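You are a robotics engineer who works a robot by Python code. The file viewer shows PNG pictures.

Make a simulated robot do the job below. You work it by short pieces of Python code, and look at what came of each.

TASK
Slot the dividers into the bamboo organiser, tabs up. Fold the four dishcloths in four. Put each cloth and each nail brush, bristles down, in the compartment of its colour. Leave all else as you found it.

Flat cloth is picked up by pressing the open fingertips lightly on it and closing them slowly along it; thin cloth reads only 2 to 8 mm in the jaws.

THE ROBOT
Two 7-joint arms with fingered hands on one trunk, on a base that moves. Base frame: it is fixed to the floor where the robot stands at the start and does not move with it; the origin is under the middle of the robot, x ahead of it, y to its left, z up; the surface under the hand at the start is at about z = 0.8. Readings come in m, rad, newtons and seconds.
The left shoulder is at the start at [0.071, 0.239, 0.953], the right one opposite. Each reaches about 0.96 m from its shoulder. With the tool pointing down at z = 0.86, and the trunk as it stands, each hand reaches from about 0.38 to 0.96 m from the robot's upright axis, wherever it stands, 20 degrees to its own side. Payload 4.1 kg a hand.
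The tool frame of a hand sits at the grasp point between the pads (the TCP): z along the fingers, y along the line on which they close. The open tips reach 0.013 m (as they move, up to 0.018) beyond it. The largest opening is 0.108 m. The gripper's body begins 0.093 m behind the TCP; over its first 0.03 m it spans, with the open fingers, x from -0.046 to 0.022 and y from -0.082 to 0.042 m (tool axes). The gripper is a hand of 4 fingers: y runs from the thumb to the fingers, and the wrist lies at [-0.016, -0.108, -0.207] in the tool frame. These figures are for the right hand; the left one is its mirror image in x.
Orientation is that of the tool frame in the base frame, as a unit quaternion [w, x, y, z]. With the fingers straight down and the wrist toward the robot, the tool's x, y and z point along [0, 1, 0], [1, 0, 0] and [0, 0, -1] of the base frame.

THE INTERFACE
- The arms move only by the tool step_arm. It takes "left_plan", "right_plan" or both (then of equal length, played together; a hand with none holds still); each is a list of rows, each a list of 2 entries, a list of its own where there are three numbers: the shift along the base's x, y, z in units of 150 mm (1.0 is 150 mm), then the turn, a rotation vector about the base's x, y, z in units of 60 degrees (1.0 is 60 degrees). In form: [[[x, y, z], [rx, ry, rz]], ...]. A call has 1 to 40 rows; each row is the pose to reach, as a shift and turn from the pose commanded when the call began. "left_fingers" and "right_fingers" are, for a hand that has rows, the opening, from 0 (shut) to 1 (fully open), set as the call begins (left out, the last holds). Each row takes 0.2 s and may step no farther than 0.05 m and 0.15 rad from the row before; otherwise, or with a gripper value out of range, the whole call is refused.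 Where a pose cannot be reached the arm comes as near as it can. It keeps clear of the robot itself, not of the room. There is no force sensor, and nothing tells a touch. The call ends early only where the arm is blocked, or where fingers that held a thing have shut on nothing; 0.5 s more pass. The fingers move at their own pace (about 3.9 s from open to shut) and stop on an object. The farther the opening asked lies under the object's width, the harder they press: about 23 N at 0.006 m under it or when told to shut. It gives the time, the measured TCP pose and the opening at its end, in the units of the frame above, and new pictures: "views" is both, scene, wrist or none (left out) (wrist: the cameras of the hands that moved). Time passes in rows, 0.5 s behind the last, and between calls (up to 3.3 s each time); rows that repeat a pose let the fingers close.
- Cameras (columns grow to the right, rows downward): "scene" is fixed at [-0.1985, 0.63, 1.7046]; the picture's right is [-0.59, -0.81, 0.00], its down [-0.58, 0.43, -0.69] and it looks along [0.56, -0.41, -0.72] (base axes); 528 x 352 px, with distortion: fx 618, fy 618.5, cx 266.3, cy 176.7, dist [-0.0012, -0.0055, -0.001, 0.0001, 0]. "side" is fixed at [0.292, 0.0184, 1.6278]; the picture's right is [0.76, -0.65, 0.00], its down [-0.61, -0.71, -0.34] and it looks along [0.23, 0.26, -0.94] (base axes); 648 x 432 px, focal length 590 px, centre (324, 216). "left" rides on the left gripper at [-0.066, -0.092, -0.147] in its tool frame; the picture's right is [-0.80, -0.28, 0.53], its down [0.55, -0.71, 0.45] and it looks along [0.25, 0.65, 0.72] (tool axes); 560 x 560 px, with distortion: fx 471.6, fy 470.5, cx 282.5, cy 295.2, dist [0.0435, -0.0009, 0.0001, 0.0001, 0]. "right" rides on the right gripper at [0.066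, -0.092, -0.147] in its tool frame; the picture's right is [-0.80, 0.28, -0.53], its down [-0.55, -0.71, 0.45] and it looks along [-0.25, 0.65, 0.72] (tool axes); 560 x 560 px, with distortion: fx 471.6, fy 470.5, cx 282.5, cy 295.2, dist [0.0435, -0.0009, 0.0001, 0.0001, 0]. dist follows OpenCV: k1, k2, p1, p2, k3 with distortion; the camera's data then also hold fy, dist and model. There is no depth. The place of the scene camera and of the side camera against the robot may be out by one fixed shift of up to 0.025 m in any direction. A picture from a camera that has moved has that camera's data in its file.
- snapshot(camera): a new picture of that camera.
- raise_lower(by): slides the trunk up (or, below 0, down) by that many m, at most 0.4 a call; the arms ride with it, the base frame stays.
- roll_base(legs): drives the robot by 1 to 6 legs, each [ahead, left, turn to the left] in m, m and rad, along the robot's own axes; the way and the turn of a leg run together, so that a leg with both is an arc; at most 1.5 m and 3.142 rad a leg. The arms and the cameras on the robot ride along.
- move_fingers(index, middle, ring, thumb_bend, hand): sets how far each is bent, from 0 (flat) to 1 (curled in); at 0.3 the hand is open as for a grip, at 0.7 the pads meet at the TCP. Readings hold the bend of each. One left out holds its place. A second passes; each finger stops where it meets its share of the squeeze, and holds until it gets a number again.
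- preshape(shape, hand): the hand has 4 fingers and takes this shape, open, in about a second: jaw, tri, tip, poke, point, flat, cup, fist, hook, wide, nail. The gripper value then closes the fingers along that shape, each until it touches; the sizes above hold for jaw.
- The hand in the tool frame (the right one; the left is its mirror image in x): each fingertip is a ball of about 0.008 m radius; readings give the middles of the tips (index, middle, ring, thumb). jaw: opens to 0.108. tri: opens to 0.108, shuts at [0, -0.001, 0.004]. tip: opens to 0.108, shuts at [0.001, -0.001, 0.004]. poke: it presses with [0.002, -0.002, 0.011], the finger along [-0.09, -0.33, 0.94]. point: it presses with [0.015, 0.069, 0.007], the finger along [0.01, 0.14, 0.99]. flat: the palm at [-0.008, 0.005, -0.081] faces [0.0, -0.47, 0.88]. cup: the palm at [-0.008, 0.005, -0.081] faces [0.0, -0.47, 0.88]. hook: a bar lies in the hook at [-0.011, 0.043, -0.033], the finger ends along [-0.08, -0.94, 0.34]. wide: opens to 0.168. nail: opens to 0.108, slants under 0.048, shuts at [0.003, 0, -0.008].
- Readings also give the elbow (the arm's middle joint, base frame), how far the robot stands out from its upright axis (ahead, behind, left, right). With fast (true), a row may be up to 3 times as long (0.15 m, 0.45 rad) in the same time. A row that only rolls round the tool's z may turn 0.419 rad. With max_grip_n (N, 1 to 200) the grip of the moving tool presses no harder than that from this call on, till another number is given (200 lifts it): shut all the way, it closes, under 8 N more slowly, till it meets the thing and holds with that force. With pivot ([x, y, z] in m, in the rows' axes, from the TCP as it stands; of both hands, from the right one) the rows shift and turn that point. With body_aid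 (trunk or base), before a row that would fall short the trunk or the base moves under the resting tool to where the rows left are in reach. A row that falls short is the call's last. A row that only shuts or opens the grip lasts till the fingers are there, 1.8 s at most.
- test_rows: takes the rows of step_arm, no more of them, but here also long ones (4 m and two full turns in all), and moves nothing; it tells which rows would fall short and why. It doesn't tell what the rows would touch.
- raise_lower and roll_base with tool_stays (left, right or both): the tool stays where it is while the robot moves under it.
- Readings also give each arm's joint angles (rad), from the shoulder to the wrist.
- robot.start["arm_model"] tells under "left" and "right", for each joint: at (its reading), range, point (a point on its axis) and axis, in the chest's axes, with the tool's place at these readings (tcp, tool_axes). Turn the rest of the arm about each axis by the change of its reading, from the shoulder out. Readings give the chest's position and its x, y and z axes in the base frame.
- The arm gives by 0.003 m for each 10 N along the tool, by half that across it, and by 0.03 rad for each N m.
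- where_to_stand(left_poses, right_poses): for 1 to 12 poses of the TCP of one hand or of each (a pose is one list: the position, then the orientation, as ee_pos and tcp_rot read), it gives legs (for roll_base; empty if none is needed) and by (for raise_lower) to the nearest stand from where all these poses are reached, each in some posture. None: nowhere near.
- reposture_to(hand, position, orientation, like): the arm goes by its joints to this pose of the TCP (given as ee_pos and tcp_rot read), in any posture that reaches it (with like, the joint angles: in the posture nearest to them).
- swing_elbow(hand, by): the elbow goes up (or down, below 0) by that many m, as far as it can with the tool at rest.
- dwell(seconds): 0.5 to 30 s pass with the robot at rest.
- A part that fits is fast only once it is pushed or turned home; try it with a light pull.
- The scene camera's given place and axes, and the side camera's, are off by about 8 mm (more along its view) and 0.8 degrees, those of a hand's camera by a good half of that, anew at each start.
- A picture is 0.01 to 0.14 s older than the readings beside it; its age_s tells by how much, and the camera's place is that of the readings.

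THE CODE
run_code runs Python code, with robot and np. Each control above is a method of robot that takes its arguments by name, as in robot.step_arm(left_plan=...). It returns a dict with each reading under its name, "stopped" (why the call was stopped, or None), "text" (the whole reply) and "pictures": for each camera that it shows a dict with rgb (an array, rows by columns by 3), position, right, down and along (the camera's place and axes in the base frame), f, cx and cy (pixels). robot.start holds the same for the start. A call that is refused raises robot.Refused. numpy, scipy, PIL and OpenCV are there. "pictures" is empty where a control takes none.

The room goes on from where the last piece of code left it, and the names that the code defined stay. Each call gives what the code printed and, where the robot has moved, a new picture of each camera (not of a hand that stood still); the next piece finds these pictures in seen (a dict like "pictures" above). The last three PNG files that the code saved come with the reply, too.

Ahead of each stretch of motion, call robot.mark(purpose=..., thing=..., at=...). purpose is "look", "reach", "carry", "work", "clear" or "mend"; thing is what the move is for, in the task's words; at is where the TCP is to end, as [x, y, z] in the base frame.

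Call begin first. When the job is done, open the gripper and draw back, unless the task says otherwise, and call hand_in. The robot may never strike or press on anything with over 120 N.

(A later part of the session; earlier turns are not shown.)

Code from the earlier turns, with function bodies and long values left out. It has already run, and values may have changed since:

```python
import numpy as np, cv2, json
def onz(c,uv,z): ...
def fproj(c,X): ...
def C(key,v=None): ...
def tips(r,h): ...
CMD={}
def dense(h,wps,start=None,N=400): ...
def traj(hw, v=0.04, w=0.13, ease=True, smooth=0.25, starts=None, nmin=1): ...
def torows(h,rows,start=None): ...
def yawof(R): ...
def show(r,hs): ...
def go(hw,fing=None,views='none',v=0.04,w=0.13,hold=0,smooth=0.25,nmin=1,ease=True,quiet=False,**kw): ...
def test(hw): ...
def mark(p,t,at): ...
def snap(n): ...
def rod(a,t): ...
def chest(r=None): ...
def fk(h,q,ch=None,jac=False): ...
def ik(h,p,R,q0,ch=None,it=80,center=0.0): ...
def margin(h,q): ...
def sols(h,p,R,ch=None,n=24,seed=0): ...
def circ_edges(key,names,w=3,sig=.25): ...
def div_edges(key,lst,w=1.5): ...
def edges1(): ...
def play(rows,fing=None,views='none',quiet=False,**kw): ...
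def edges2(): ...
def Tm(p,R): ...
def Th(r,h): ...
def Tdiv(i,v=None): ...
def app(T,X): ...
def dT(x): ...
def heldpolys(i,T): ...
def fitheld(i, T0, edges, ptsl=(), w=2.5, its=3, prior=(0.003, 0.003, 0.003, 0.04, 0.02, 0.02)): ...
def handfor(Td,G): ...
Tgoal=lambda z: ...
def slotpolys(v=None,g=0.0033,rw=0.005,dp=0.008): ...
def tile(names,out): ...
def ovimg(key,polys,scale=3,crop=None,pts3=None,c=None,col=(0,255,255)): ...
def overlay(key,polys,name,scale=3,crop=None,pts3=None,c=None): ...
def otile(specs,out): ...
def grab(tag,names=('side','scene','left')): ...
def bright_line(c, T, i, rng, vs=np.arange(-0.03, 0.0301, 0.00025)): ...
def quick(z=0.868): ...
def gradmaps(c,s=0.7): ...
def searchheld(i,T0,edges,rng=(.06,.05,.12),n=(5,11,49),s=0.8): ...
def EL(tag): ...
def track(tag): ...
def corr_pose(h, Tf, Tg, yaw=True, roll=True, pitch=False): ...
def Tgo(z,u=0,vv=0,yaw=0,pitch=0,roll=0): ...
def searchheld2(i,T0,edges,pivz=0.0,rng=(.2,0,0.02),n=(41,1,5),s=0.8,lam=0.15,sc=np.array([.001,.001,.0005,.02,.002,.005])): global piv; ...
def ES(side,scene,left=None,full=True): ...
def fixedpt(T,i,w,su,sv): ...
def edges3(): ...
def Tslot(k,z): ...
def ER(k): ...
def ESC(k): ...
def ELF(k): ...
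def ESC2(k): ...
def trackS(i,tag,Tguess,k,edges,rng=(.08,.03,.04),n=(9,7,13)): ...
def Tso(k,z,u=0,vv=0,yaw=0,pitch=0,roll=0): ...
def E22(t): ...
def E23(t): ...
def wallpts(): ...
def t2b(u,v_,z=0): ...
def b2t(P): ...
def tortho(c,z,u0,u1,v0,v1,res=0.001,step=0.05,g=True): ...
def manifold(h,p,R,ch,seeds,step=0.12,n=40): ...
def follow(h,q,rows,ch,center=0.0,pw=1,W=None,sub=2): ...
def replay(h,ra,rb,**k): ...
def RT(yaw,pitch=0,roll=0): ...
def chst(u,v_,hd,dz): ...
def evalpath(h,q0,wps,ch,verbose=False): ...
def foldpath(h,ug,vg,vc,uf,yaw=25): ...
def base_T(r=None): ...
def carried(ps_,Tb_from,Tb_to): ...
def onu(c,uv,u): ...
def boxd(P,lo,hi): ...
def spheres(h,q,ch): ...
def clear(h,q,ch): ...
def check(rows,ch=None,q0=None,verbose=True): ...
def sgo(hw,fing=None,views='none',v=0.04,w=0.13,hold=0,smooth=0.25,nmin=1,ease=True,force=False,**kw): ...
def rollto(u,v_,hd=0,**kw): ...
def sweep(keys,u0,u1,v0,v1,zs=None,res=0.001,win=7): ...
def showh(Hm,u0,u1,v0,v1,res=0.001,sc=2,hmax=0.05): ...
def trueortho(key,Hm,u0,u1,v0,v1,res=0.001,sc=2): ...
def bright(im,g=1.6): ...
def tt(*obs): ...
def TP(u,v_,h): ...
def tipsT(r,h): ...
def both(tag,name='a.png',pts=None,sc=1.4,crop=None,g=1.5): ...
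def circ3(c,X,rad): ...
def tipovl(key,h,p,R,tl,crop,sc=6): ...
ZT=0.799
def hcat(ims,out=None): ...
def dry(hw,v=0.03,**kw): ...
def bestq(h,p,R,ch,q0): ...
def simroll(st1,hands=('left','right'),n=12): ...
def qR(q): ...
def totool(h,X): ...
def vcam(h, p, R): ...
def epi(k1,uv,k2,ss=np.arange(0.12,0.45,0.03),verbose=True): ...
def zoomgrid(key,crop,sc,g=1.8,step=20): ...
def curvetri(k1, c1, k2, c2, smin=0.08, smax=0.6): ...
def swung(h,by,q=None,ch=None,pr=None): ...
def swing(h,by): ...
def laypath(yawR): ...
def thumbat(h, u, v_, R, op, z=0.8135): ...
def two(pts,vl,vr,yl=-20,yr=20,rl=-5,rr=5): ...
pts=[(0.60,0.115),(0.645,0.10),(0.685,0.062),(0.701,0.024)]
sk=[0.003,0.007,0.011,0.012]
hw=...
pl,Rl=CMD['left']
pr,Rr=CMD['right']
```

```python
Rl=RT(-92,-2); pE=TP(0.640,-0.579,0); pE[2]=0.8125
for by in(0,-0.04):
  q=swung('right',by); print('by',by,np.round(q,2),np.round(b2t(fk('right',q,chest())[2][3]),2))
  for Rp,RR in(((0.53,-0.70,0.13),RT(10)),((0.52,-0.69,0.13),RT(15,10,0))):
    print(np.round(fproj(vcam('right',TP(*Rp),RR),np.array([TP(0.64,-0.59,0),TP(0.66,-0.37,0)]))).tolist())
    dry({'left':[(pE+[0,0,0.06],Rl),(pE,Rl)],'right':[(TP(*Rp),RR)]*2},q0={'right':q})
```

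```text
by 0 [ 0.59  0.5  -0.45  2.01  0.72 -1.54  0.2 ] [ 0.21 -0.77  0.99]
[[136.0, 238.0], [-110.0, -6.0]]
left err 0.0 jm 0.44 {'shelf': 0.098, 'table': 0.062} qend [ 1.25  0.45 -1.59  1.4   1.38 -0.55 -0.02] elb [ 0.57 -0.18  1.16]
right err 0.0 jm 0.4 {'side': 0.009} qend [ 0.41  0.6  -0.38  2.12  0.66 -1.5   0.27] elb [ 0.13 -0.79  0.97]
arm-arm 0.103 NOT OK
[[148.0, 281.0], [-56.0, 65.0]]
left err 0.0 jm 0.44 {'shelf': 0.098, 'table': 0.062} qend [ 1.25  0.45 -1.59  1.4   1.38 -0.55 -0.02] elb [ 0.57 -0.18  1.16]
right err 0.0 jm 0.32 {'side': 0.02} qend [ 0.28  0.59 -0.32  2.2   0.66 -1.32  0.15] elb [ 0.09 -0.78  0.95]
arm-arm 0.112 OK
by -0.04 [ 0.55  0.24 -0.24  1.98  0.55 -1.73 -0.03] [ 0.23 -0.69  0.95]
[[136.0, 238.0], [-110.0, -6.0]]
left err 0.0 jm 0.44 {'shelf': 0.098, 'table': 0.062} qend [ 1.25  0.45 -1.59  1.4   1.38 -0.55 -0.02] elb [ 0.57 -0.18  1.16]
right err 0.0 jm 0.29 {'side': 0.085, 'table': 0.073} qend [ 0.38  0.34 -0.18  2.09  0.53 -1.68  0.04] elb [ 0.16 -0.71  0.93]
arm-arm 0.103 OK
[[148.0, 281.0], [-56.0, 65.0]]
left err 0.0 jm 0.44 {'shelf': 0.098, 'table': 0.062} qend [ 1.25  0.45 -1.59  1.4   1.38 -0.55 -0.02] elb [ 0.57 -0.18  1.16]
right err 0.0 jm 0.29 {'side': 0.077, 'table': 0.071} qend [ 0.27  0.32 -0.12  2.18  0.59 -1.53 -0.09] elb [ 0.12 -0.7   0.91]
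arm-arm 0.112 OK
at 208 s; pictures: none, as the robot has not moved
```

```python
mark('reach','green dishcloth',pE)
swing('right',-0.035)
RRp=(TP(0.52,-0.69,0.13),RT(15,10,0))
r=sgo({'left':[(pE+[0,0,0.05],Rl),(pE,Rl,0.012)],'right':[RRp]*2},fing={'left':0.5},v=0.03)
print(r['left_fingertips'],np.round(b2t(tips(r,'left')),4))
grab('68',('left','right')); hcat([zoomgrid('left68',(180,240,440,540),3.3,2.0),zoomgrid('right68',(40,160,260,360),4.5,1.9)],'b.png');
```

```text
elbow [ 0.221 -0.707  0.957] [0.552, 0.302, -0.291, 1.988, 0.602, -1.686, 0.033] None [-0.5 -0.3 -0.5]
left err 0.0 jm 0.45 {'shelf': 0.099, 'table': 0.062} qend [ 1.27  0.45 -1.61  1.4   1.39 -0.54 -0.02] elb [ 0.57 -0.18  1.16]
right err 0.0 jm 0.33 {'side': 0.077, 'table': 0.081} qend [ 0.26  0.39 -0.17  2.18  0.61 -1.47 -0.03] elb [ 0.11 -0.72  0.92]
arm-arm 0.114 OK
left pos [ 0.7657 -0.4007  0.8139] err mm [ 0.1 -2.3  1.4] rot err [-0.007 -0.001 -0.002] w 0.0534 bend [0.5, 0.5, 0.95, 0.51] q [1.251, 0.456, -1.585, 1.414, 1.367, -0.555, -0.014] elbow [0.594, -0.024, 1.16]
right pos [ 0.6775 -0.5363  0.9285] err mm [-0.  -0.2 -0.5] rot err [ 0.001  0.004 -0.002] w 0.0183 bend [0.63, 0.63, 0.95, 0.63] q [0.26, 0.356, -0.145, 2.189, 0.602, -1.503, -0.056] elbow [0.286, -0.658, 0.913]
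t 212.7 stopped None
[[-0.0091, 0.0348, 0.0039], [0.0092, 0.0342, 0.0041], [0.0266, -0.0083, -0.059], [0.0025, -0.0352, 0.0027]] [[ 0.6292 -0.6156  0.809 ]
 [ 0.6475 -0.6156  0.8088]
 [ 0.6664 -0.5756  0.8731]
 [ 0.6433 -0.5461  0.8122]]
at 213 s; pictures: scene, right, left, side, b.png
```

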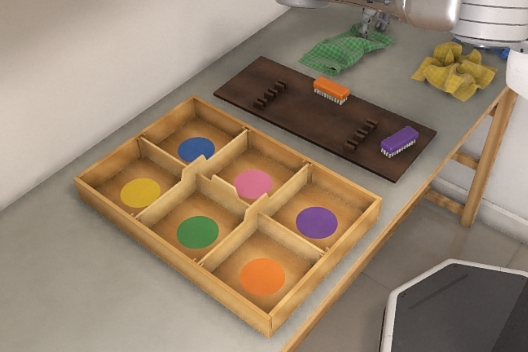

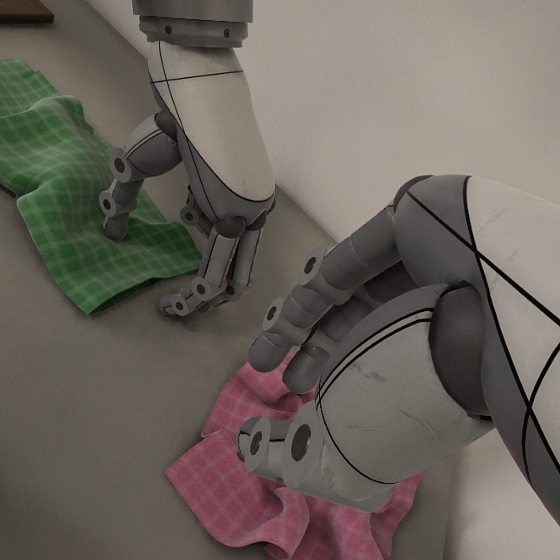

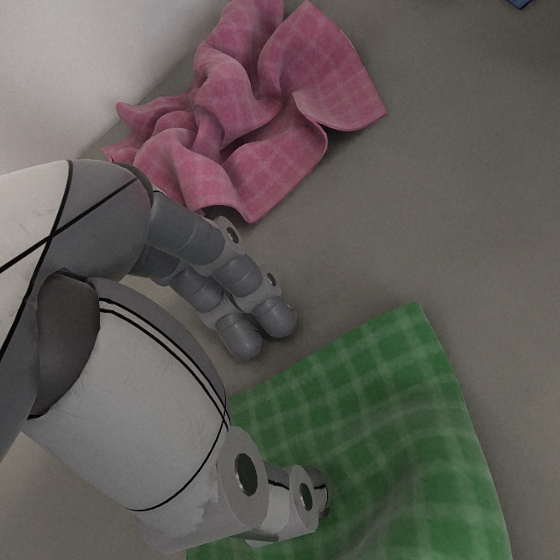

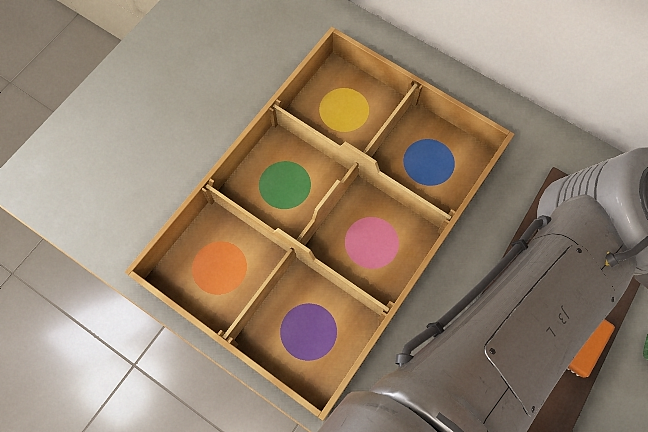

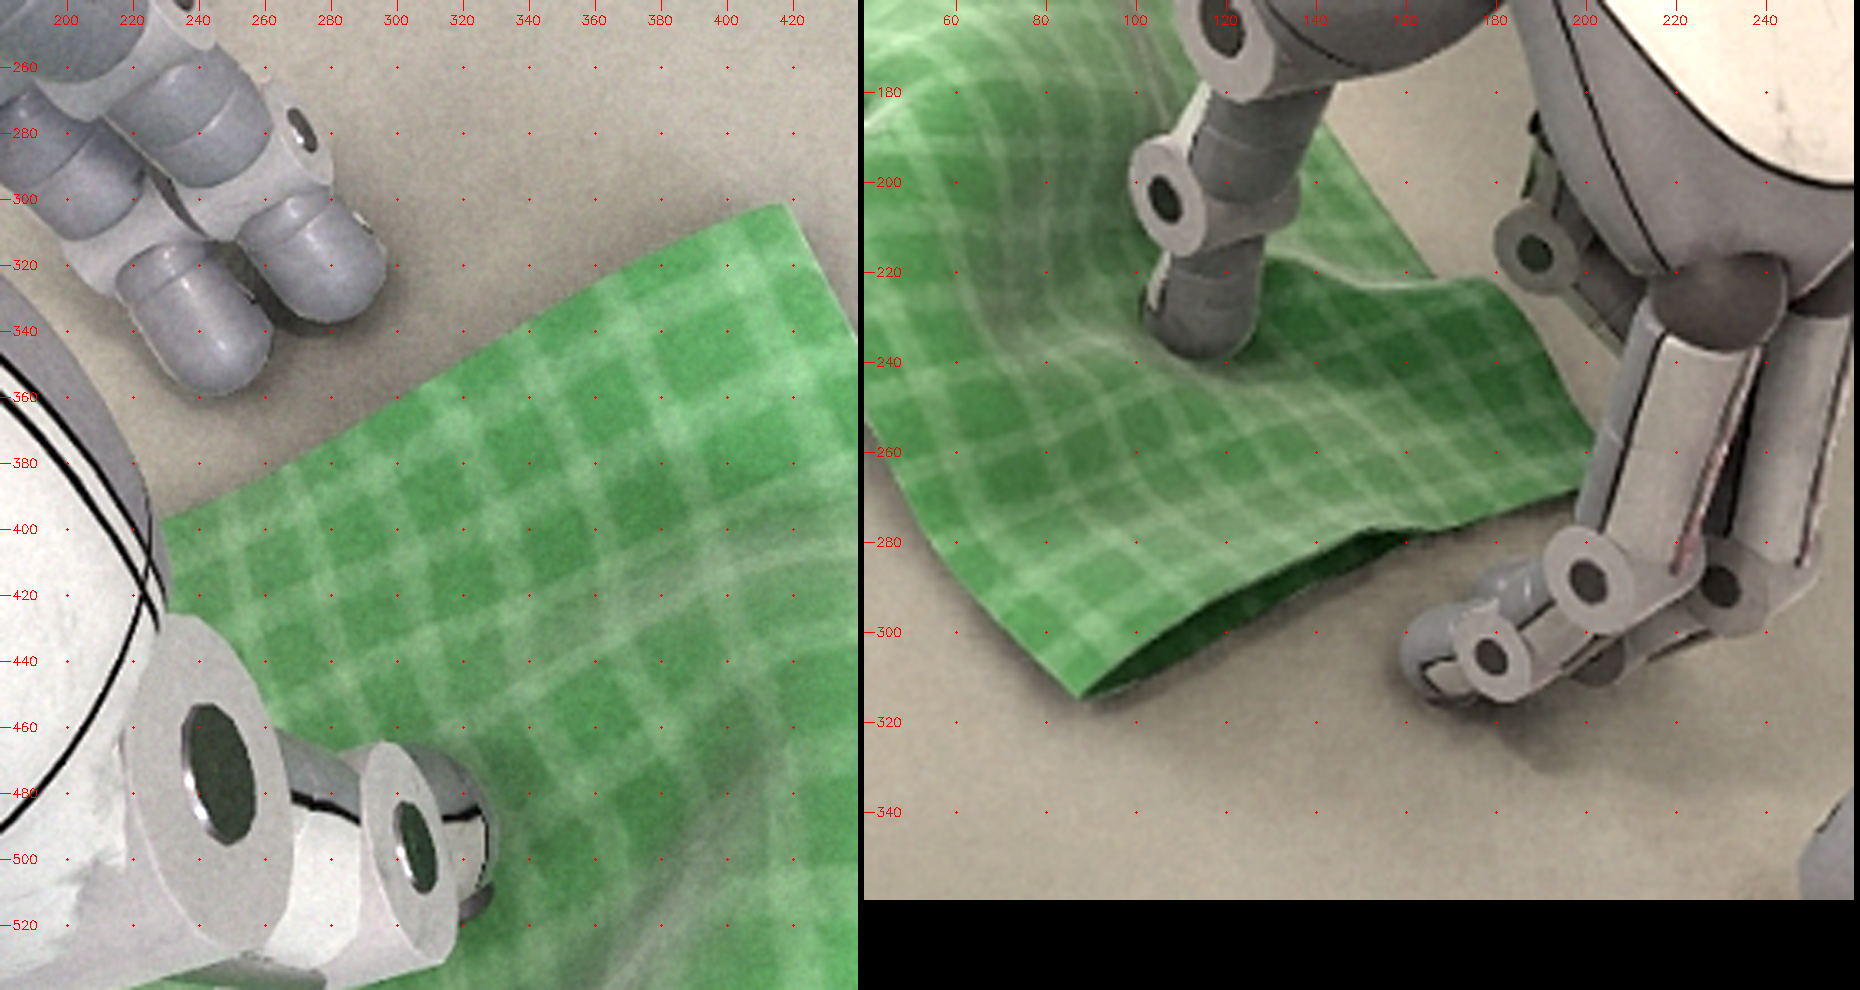

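```python
mark('work','green dishcloth',pE)
r=sgo({'left':[CMD['left']]},fing={'left':0.2},max_grip_n=10)
print(r['left_fingertips'],np.round(b2t(tips(r,'left')),4))
grab('69',('left','right')); hcat([zoomgrid('left69',(180,240,440,540),3.3,2.0),zoomgrid('right69',(40,160,260,360),4.5,1.9)],'b.png');
```

```text
left err 0.0 jm 0.85 {'table': 0.062} qend [ 1.25  0.45 -1.59  1.4   1.38 -0.56 -0.03] elb [ 0.57 -0.18  1.16]
arm-arm 0.14 OK
left pos [ 0.7655 -0.3997  0.813 ] err mm [-0.1 -1.3  0.5] rot err [-0.003 -0.    -0.   ] w 0.0172 bend [0.65, 0.66, 1.0, 0.64] q [1.251, 0.456, -1.587, 1.415, 1.363, -0.559, -0.009] elbow [0.594, -0.023, 1.16]
t 214.7 stopped None
[[-0.0093, 0.0151, 0.0038], [0.0092, 0.0136, 0.0026], [0.0272, -0.0063, -0.0677], [-0.0005, -0.0111, 0.0017]] [[ 0.6298 -0.5949  0.8087]
 [ 0.6483 -0.594   0.81  ]
 [ 0.667  -0.5771  0.8809]
 [ 0.6395 -0.5691  0.8117]]
at 215 s; pictures: scene, left, side, b.png
```

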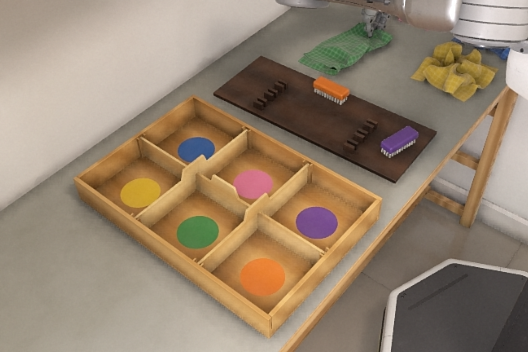

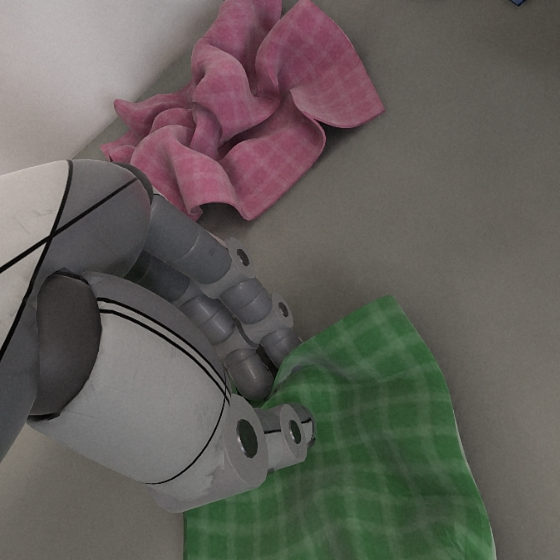

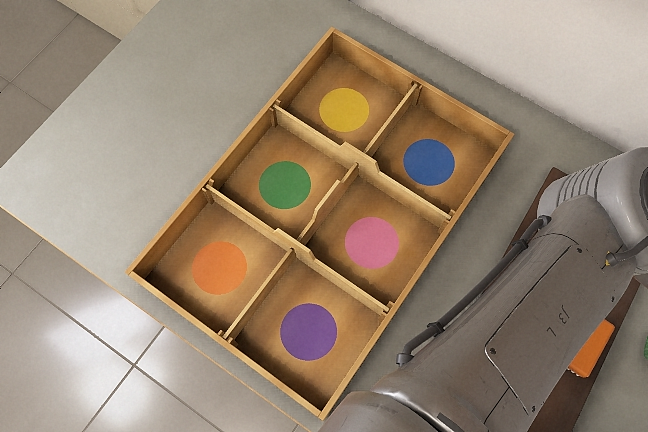

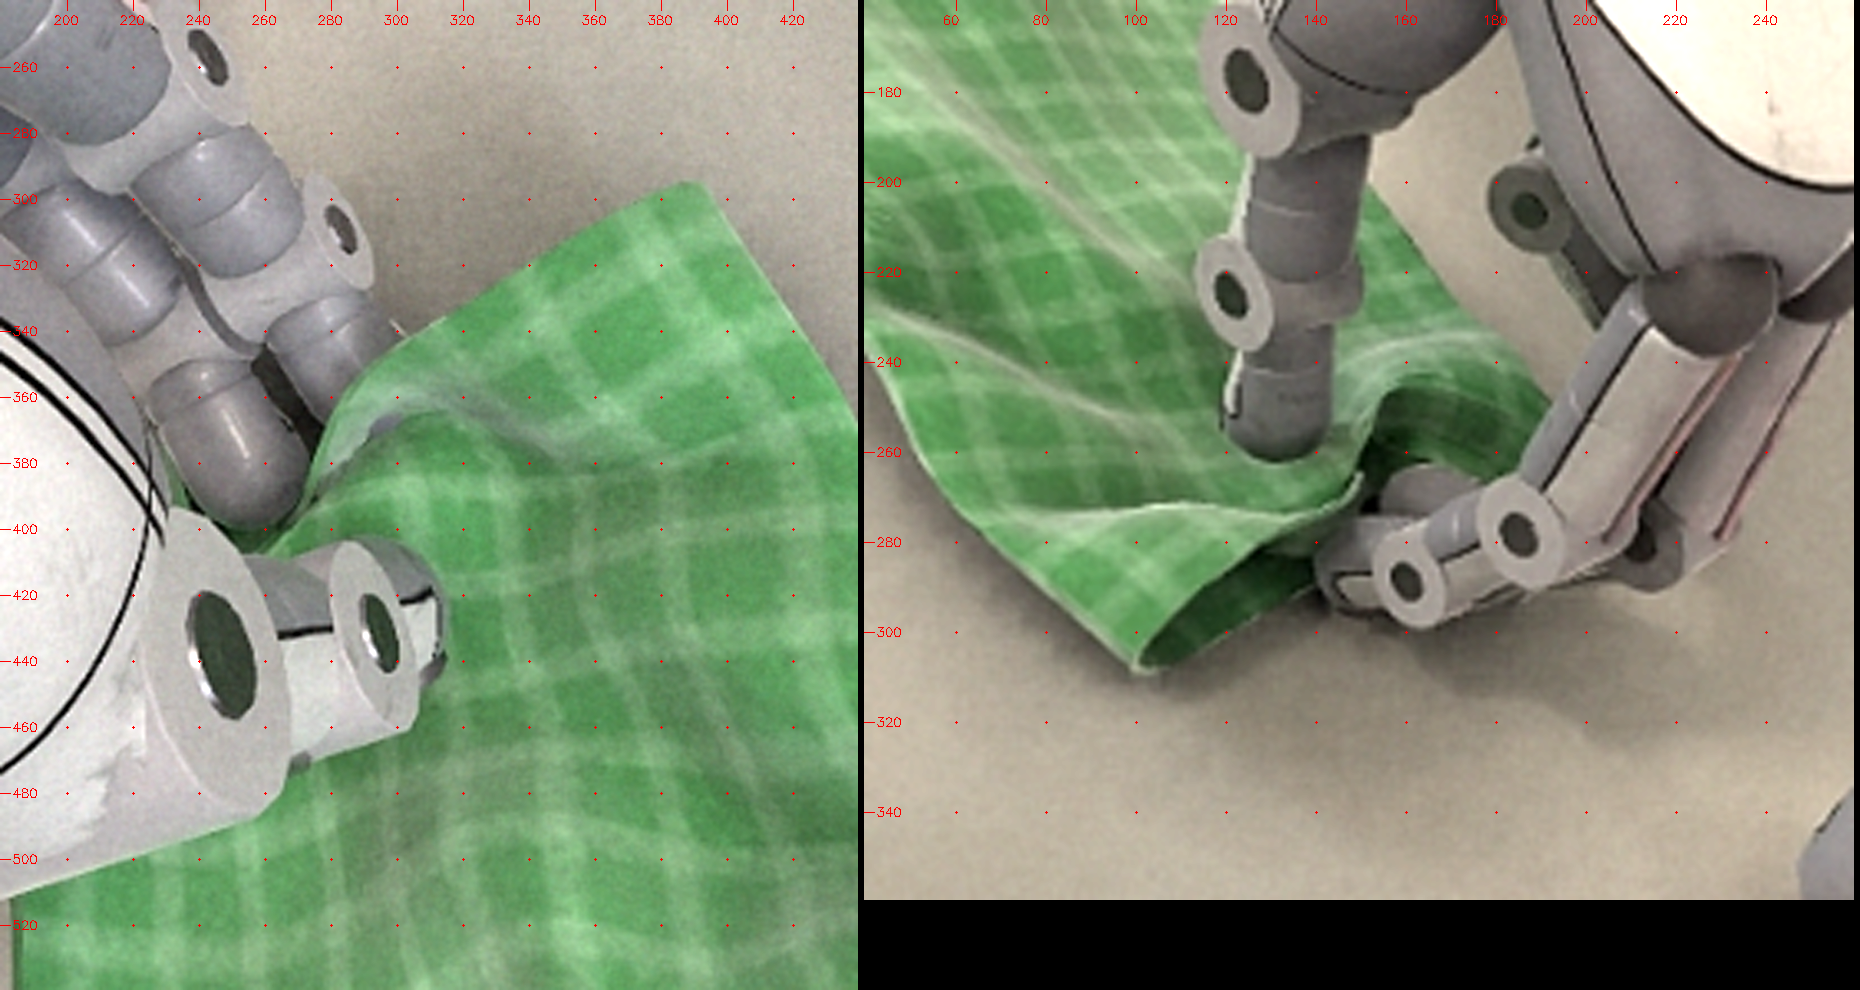

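```python
r=sgo({'left':[CMD['left']]},fing={'left':0},max_grip_n=10)
print(r['left_fingertips'])
r=sgo({'left':[(TP(0.641,-0.570,0.055),RT(-92,0))]},v=0.015)
print(r['left_fingertips'])
grab('70',('left','right')); hcat([zoomgrid('left70',(180,240,440,540),3.3,2.0),zoomgrid('right70',(0,100,260,340),3.8,1.9)],'b.png');
```

```text
left err 0.0 jm 0.85 {'table': 0.062} qend [ 1.25  0.45 -1.58  1.4   1.38 -0.56 -0.03] elb [ 0.57 -0.18  1.16]
arm-arm 0.14 OK
left pos [ 0.7655 -0.3996  0.8132] err mm [-0.1 -1.2  0.7] rot err [-0.003 -0.    -0.   ] w 0.0113 bend [0.68, 0.7, 1.0, 0.66] q [1.251, 0.456, -1.587, 1.415, 1.363, -0.559, -0.009] elbow [0.594, -0.023, 1.16]
t 215.7 stopped None
[[-0.0088, 0.0126, 0.0024], [0.0088, 0.0085, 0.0035], [0.0271, -0.0048, -0.0697], [-0.0019, -0.0068, 0.0011]]
left err 0.0 jm 0.86 {'table': 0.066} qend [ 1.28  0.54 -1.56  1.52  1.37 -0.57  0.02] elb [ 0.58 -0.15  1.18]
arm-arm 0.13 OK
left pos [ 0.7641 -0.3899  0.8544] err mm [-0.2 -0.4  0.4] rot err [ 0.004  0.    -0.   ] w 0.0051 bend [0.69, 0.7, 1.0, 0.72] q [1.29, 0.539, -1.569, 1.529, 1.356, -0.562, 0.04] elbow [0.597, 0.002, 1.186]
t 217.2 stopped None
[[-0.0097, 0.0099, 0.0045], [0.0104, 0.0077, 0.0025], [0.0274, -0.0047, -0.0695], [-0.0021, -0.0058, 0.0021]]
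at 218 s; pictures: scene, left, side, b.png
```

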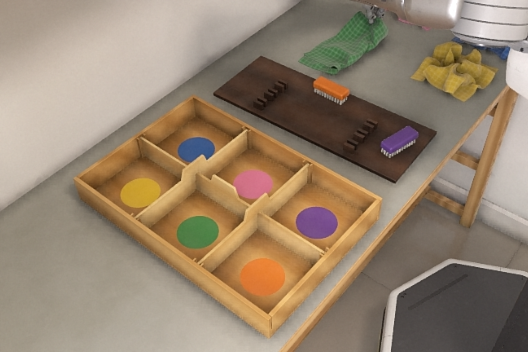

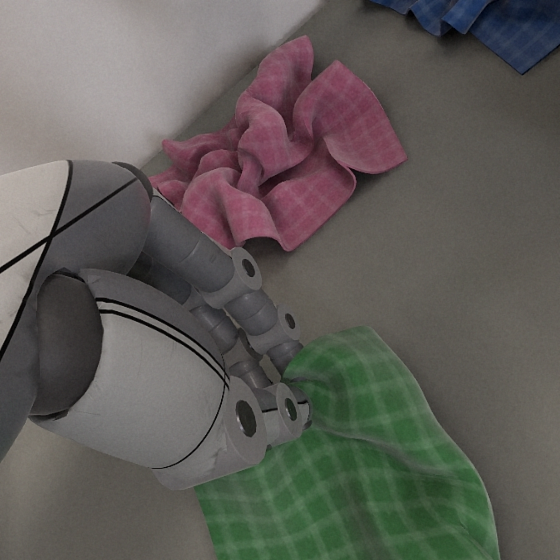

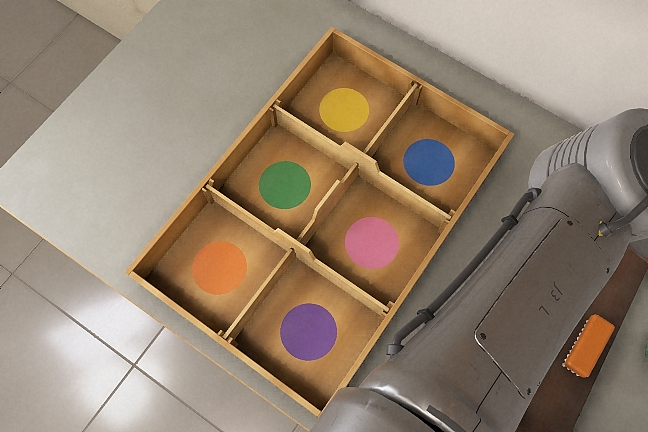

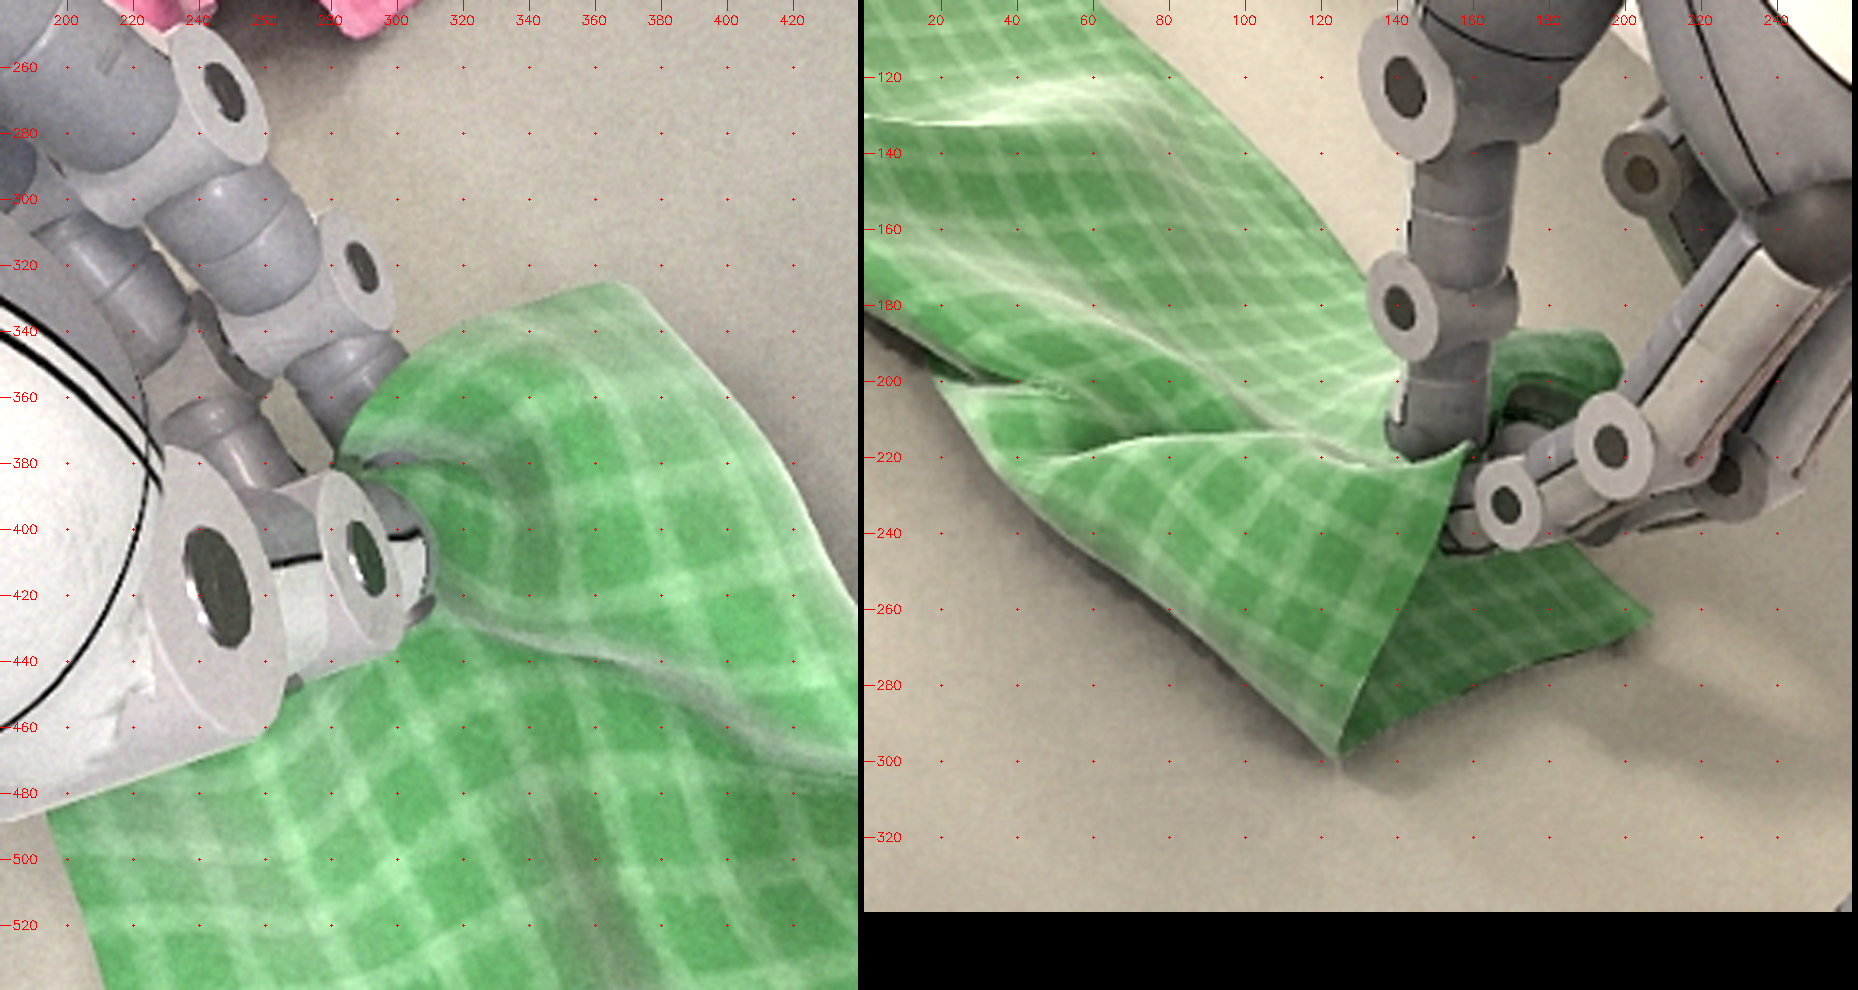

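```python
def showtips(h,R): return
F=np.array([0.592,-0.578]); O=np.array([0.682,-0.590])
for yl,yr,pr_,rr in((-110,75,0,0),(-105,70,10,10),(-100,60,15,10)):
    print(yl,yr,pr_,rr)
    Rl=RT(yl,0,0); Rr=RT(yr,pr_,-rr)
    hw={'left':[(TP(0.66,-0.58,0.08),Rl),(TP(0.68,-0.61,0.015),Rl),(TP(0.68,-0.61,0.015),Rl),(TP(0.69,-0.56,0.10),Rl),(TP(0.70,-0.48,0.12),RT(-90)),(TP(0.712,-0.38,0.03),RT(-85))],
        'right':[(TP(0.57,-0.60,0.08),Rr),(TP(0.59,-0.58,0.015),Rr),(TP(0.61,-0.585,0.07),Rr),(TP(0.60,-0.55,0.10),Rr),(TP(0.61,-0.48,0.12),Rr),(TP(0.622,-0.38,0.03),Rr)]}
    dry(hw)
```

```text
-110 75 0 0
left err 0.0 jm 0.63 {'back': 0.084, 'shelf': 0.063, 'table': 0.066, 'rack': 0.039} qend [ 1.16  0.9  -1.57  1.65  1.51 -0.47 -0.21] elb [ 0.57 -0.01  1.2 ]
right err 0.0 jm 0.34 {'side': 0.049, 'table': 0.079, 'rack': 0.037} qend [ 0.74  0.09 -0.74  1.47  0.99 -1.36 -0.64] elb [ 0.3  -0.63  0.98]
arm-arm 0.005 OK
-105 70 10 10
left err 0.0 jm 0.67 {'back': 0.092, 'shelf': 0.064, 'table': 0.066, 'rack': 0.039} qend [ 1.16  0.9  -1.57  1.65  1.51 -0.47 -0.22] elb [ 0.57 -0.01  1.2 ]
right err 0.0 jm 0.34 {'side': 0.052, 'table': 0.06, 'rack': 0.043} qend [ 0.55  0.1  -0.68  1.64  0.82 -1.19 -0.68] elb [ 0.24 -0.62  0.94]
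arm-arm 0.023 OK
-100 60 15 10
left err 0.0 jm 0.7 {'shelf': 0.066, 'table': 0.066, 'rack': 0.039} qend [ 1.16  0.9  -1.56  1.65  1.51 -0.48 -0.22] elb [ 0.57 -0.01  1.2 ]
right err 0.0 jm 0.34 {'side': 0.068, 'table': 0.05, 'rack': 0.045} qend [ 0.45  0.06 -0.65  1.7   0.66 -1.1  -0.57] elb [ 0.21 -0.6   0.92]
arm-arm 0.028 OK
at 218 s; pictures: none, as the robot has not moved
```

```python
grab('70',('scene',))
hcat([bright(tortho(C(k),ZT+0.004,0.52,0.80,-0.68,-0.32,res=0.0006),1.4) for k in('left70','right70','scene70')],'b.png')
tt(('left70',(364,325)),('right70',(125,298)));print(b2t(onz(C('right70'),np.array([[207,262.],[160,280]]),ZT+0.003)))
```

```text
[ 0.6021 -0.5967  0.0174] [array([7.9, 1.5]), array([ 5.6, -1.1])]
[[ 0.6986 -0.6069  0.802 ]
 [ 0.6458 -0.5958  0.802 ]]
at 218 s; pictures: b.png
```

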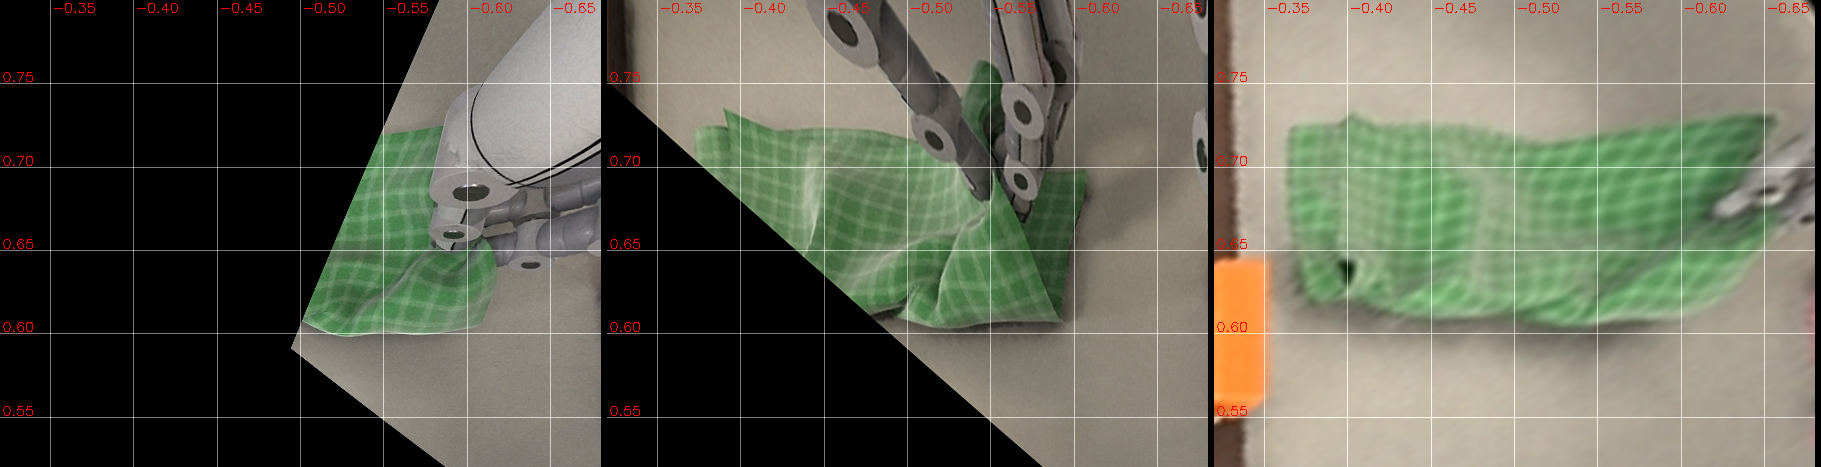

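```python
mark('mend','green dishcloth',TP(0.640,-0.579,0.02))
Rl=RT(-95,0)
r=sgo({'left':[(TP(0.638,-0.579,0.021),Rl)]},v=0.015)
r=sgo({'left':[(TP(0.638,-0.587,0.023),Rl)]},fing={'left':0.25},nmin=5)
mark('reach','green dishcloth',TP(0.69,-0.60,0.08))
r=sgo({'left':[(TP(0.642,-0.592,0.06),Rl),(TP(0.70,-0.56,0.10),RT(-105,0))],'right':[(TP(0.53,-0.675,0.125),RT(25,10,0)),(TP(0.56,-0.63,0.10),RT(55,10,0))]},v=0.03)
grab('71',('left','right','scene')); both('71',sc=1.6)
hcat([bright(tortho(C(k),ZT+0.005,0.52,0.80,-0.68,-0.32,res=0.0006),1.4) for k in('left71','right71','scene71')],'b.png');
```

```text
left err 0.0 jm 0.87 {'table': 0.07} qend [ 1.25  0.47 -1.57  1.42  1.45 -0.54 -0.14] elb [ 0.57 -0.17  1.16]
arm-arm 0.129 OK
left pos [ 0.7635 -0.3995  0.8202] err mm [-0.1 -0.6  0.2] rot err [-0.     0.002  0.002] w 0.0027 bend [0.69, 0.7, 1.0, 0.69] q [1.251, 0.473, -1.569, 1.429, 1.429, -0.543, -0.112] elbow [0.594, -0.017, 1.164]
t 218.8 stopped None
left err 0.0 jm 0.85 {'table': 0.07} qend [ 1.25  0.45 -1.56  1.39  1.46 -0.55 -0.14] elb [ 0.57 -0.18  1.16]
arm-arm 0.13 OK
left pos [ 0.7657 -0.4076  0.822 ] err mm [ 0.  -0.9 -0. ] rot err [-0.     0.     0.002] w 0.0265 bend [0.6, 0.6, 0.95, 0.61] q [1.257, 0.454, -1.564, 1.407, 1.44, -0.55, -0.119] elbow [0.595, -0.025, 1.163]
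t 220.8 stopped None
left err 0.0 jm 0.86 {'back': 0.081, 'shelf': 0.099, 'table': 0.081} qend [ 1.32  0.5  -1.36  1.23  1.85 -0.84 -0.69] elb [ 0.58 -0.17  1.2 ]
right err 0.0 jm 0.34 {'side': 0.052} qend [ 0.46  0.44 -0.25  1.88  1.15 -1.48 -0.61] elb [ 0.17 -0.75  0.96]
arm-arm 0.086 OK
left pos [ 0.8185 -0.3657  0.8998] err mm [-0.3 -0.8  0.8] rot err [-0.002  0.002  0.002] w 0.0261 bend [0.6, 0.6, 0.95, 0.61] q [1.318, 0.506, -1.358, 1.255, 1.831, -0.833, -0.661] elbow [0.602, -0.015, 1.198]
right pos [ 0.7009 -0.4683  0.8993] err mm [-0.2 -0.3  0.3] rot err [ 0.005 -0.     0.   ] w 0.0183 bend [0.63, 0.63, 0.95, 0.63] q [0.45, 0.428, -0.23, 1.888, 1.148, -1.497, -0.611] elbow [0.353, -0.677, 0.953]
t 222.6 stopped None
at 223 s; pictures: scene, right, left, side, a.png, b.png
```

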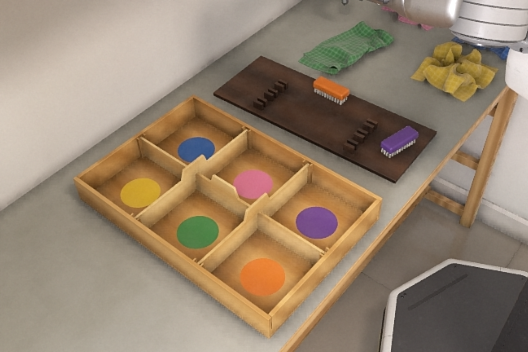

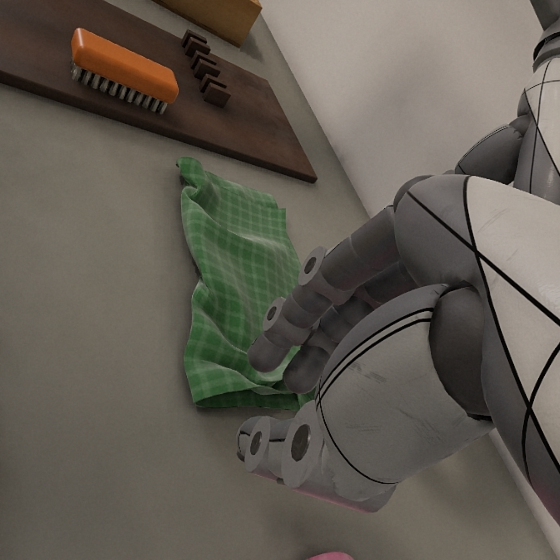

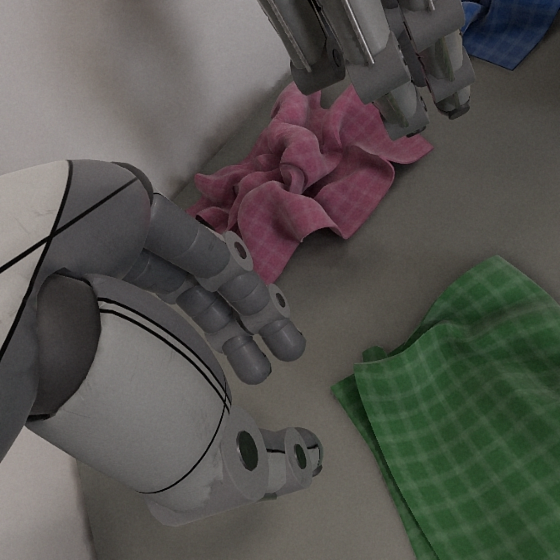

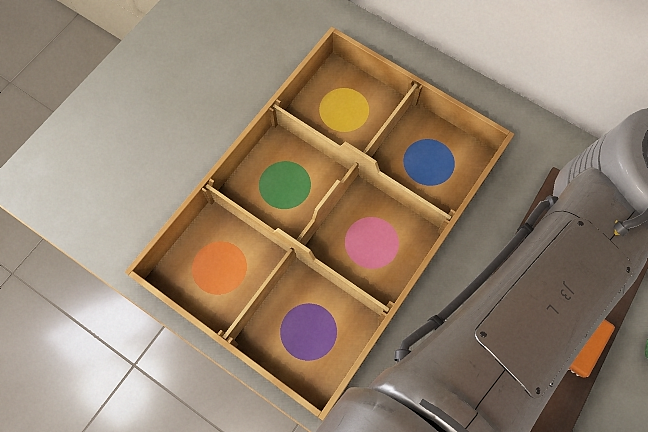

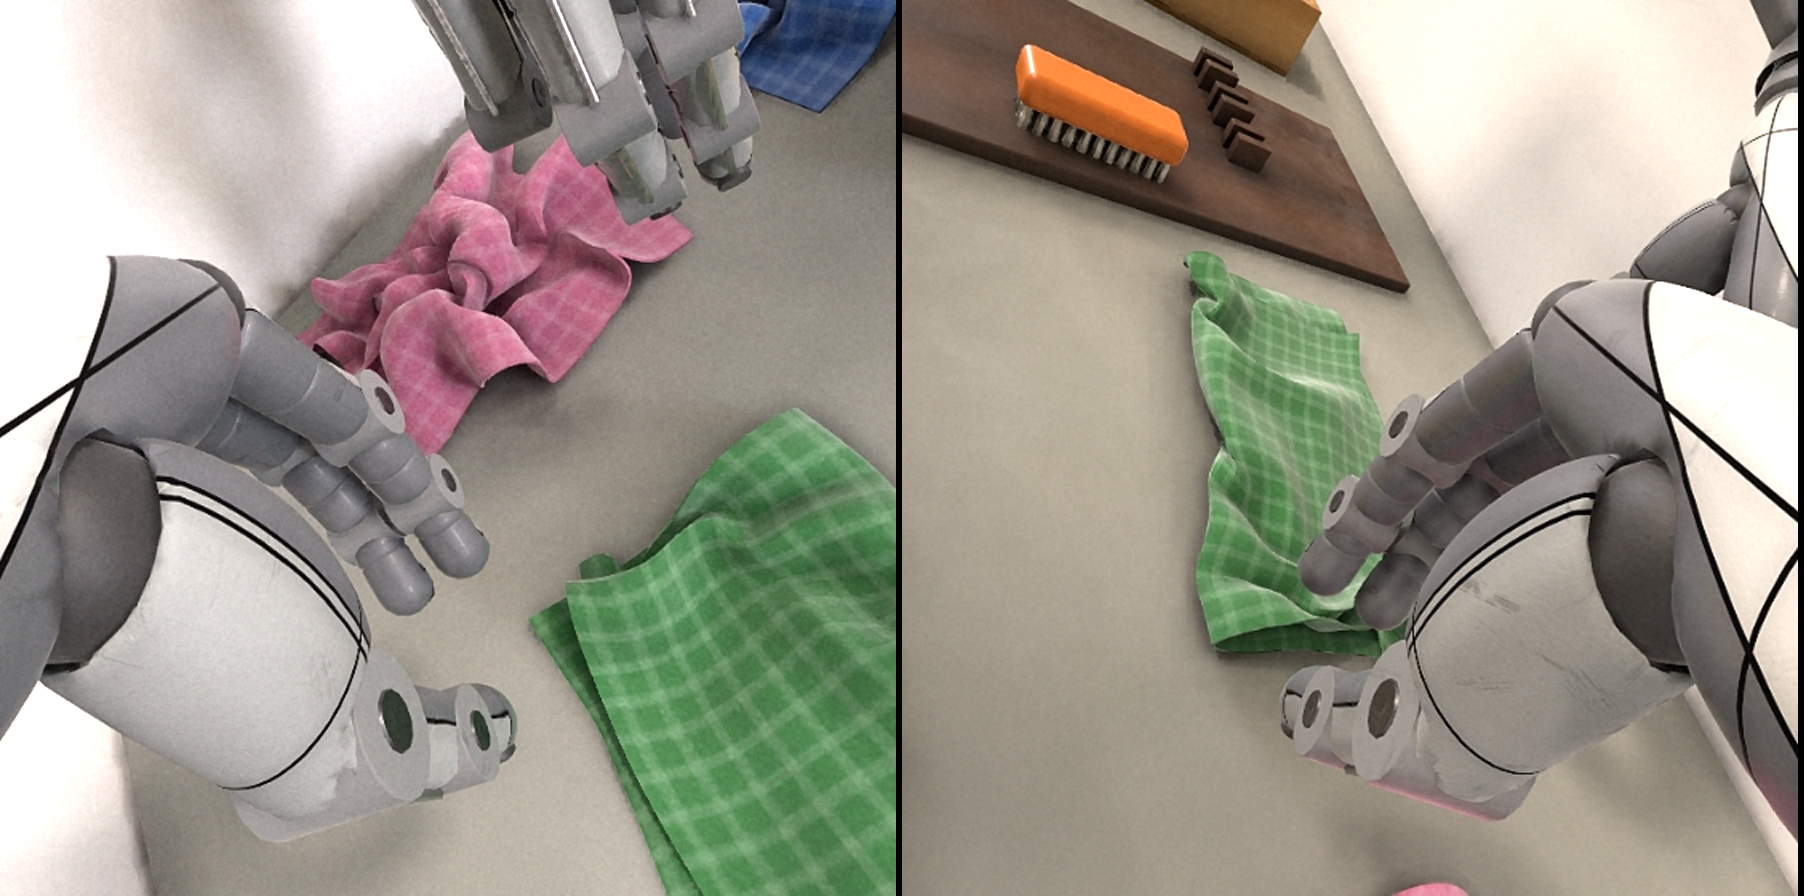

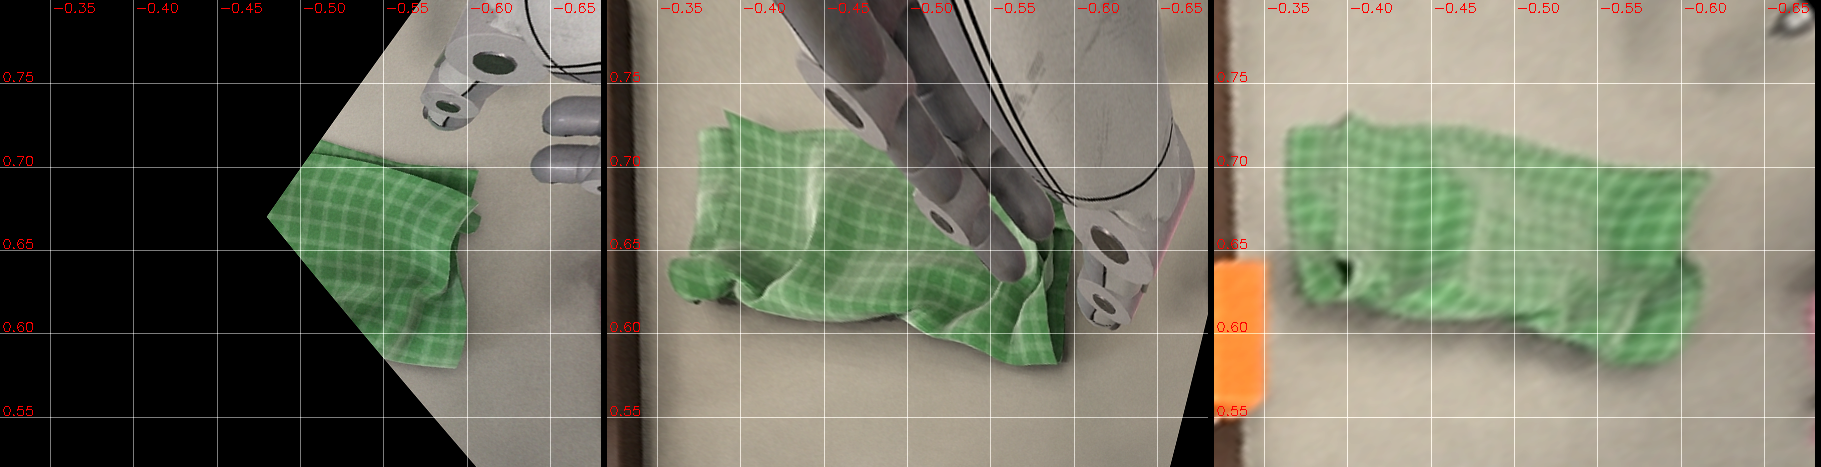

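```python
Rr=RT(68,5,0); pF=TP(0.594,-0.583,0); pF[2]=0.813
mark('reach','green dishcloth',pF)
r=sgo({'right':[(pF+[0,0,0.04],Rr),(pF,Rr,0.012)]},fing={'right':0.35},v=0.025)
print(np.round(b2t(tips(r,'right')),4))
grab('72',('left','right'))
r=sgo({'right':[CMD['right']]},fing={'right':0},max_grip_n=10)
print(r['right_fingertips'])
grab('73',('left','right')); hcat([zoomgrid('left72',(330,160,560,400),2.4,2.0),zoomgrid('left73',(330,160,560,400),2.4,2.0),zoomgrid('right73',(120,280,360,520),2.4,1.9)],'b.png');
```

```text
right err 0.0 jm 0.51 {'side': 0.058, 'table': 0.063} qend [ 0.57  0.34 -0.43  1.56  1.15 -1.43 -0.87] elb [ 0.22 -0.72  0.96]
arm-arm 0.04 OK
right pos [ 0.7223 -0.4142  0.8151] err mm [ 0.2 -0.3  2.1] rot err [-0.003 -0.002  0.   ] w 0.0371 bend [0.56, 0.56, 0.95, 0.56] q [0.56, 0.344, -0.421, 1.58, 1.138, -1.443, -0.871] elbow [0.393, -0.639, 0.962]
t 224.6 stopped None
[[ 0.5962 -0.5547  0.8121]
 [ 0.6127 -0.5621  0.8131]
 [ 0.6144 -0.6057  0.8736]
 [ 0.5857 -0.6079  0.8102]]
right err 0.0 jm 0.57 {'side': 0.085, 'table': 0.063} qend [ 0.56  0.34 -0.42  1.56  1.14 -1.44 -0.88] elb [ 0.22 -0.72  0.96]
arm-arm 0.058 OK
right pos [ 0.7231 -0.4159  0.8152] err mm [ 1.  -2.   2.2] rot err [-0.005 -0.002  0.   ] w 0.0 bend [0.71, 0.72, 0.98, 0.7] q [0.562, 0.346, -0.421, 1.578, 1.138, -1.445, -0.873] elbow [0.394, -0.639, 0.963]
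t 227.5 stopped None
[[0.009, -0.0024, 0.0024], [-0.0088, -0.0023, 0.0034], [-0.0267, -0.0082, -0.0653], [0.0011, -0.0102, 0.0047]]
at 228 s; pictures: scene, right, side, b.png
```

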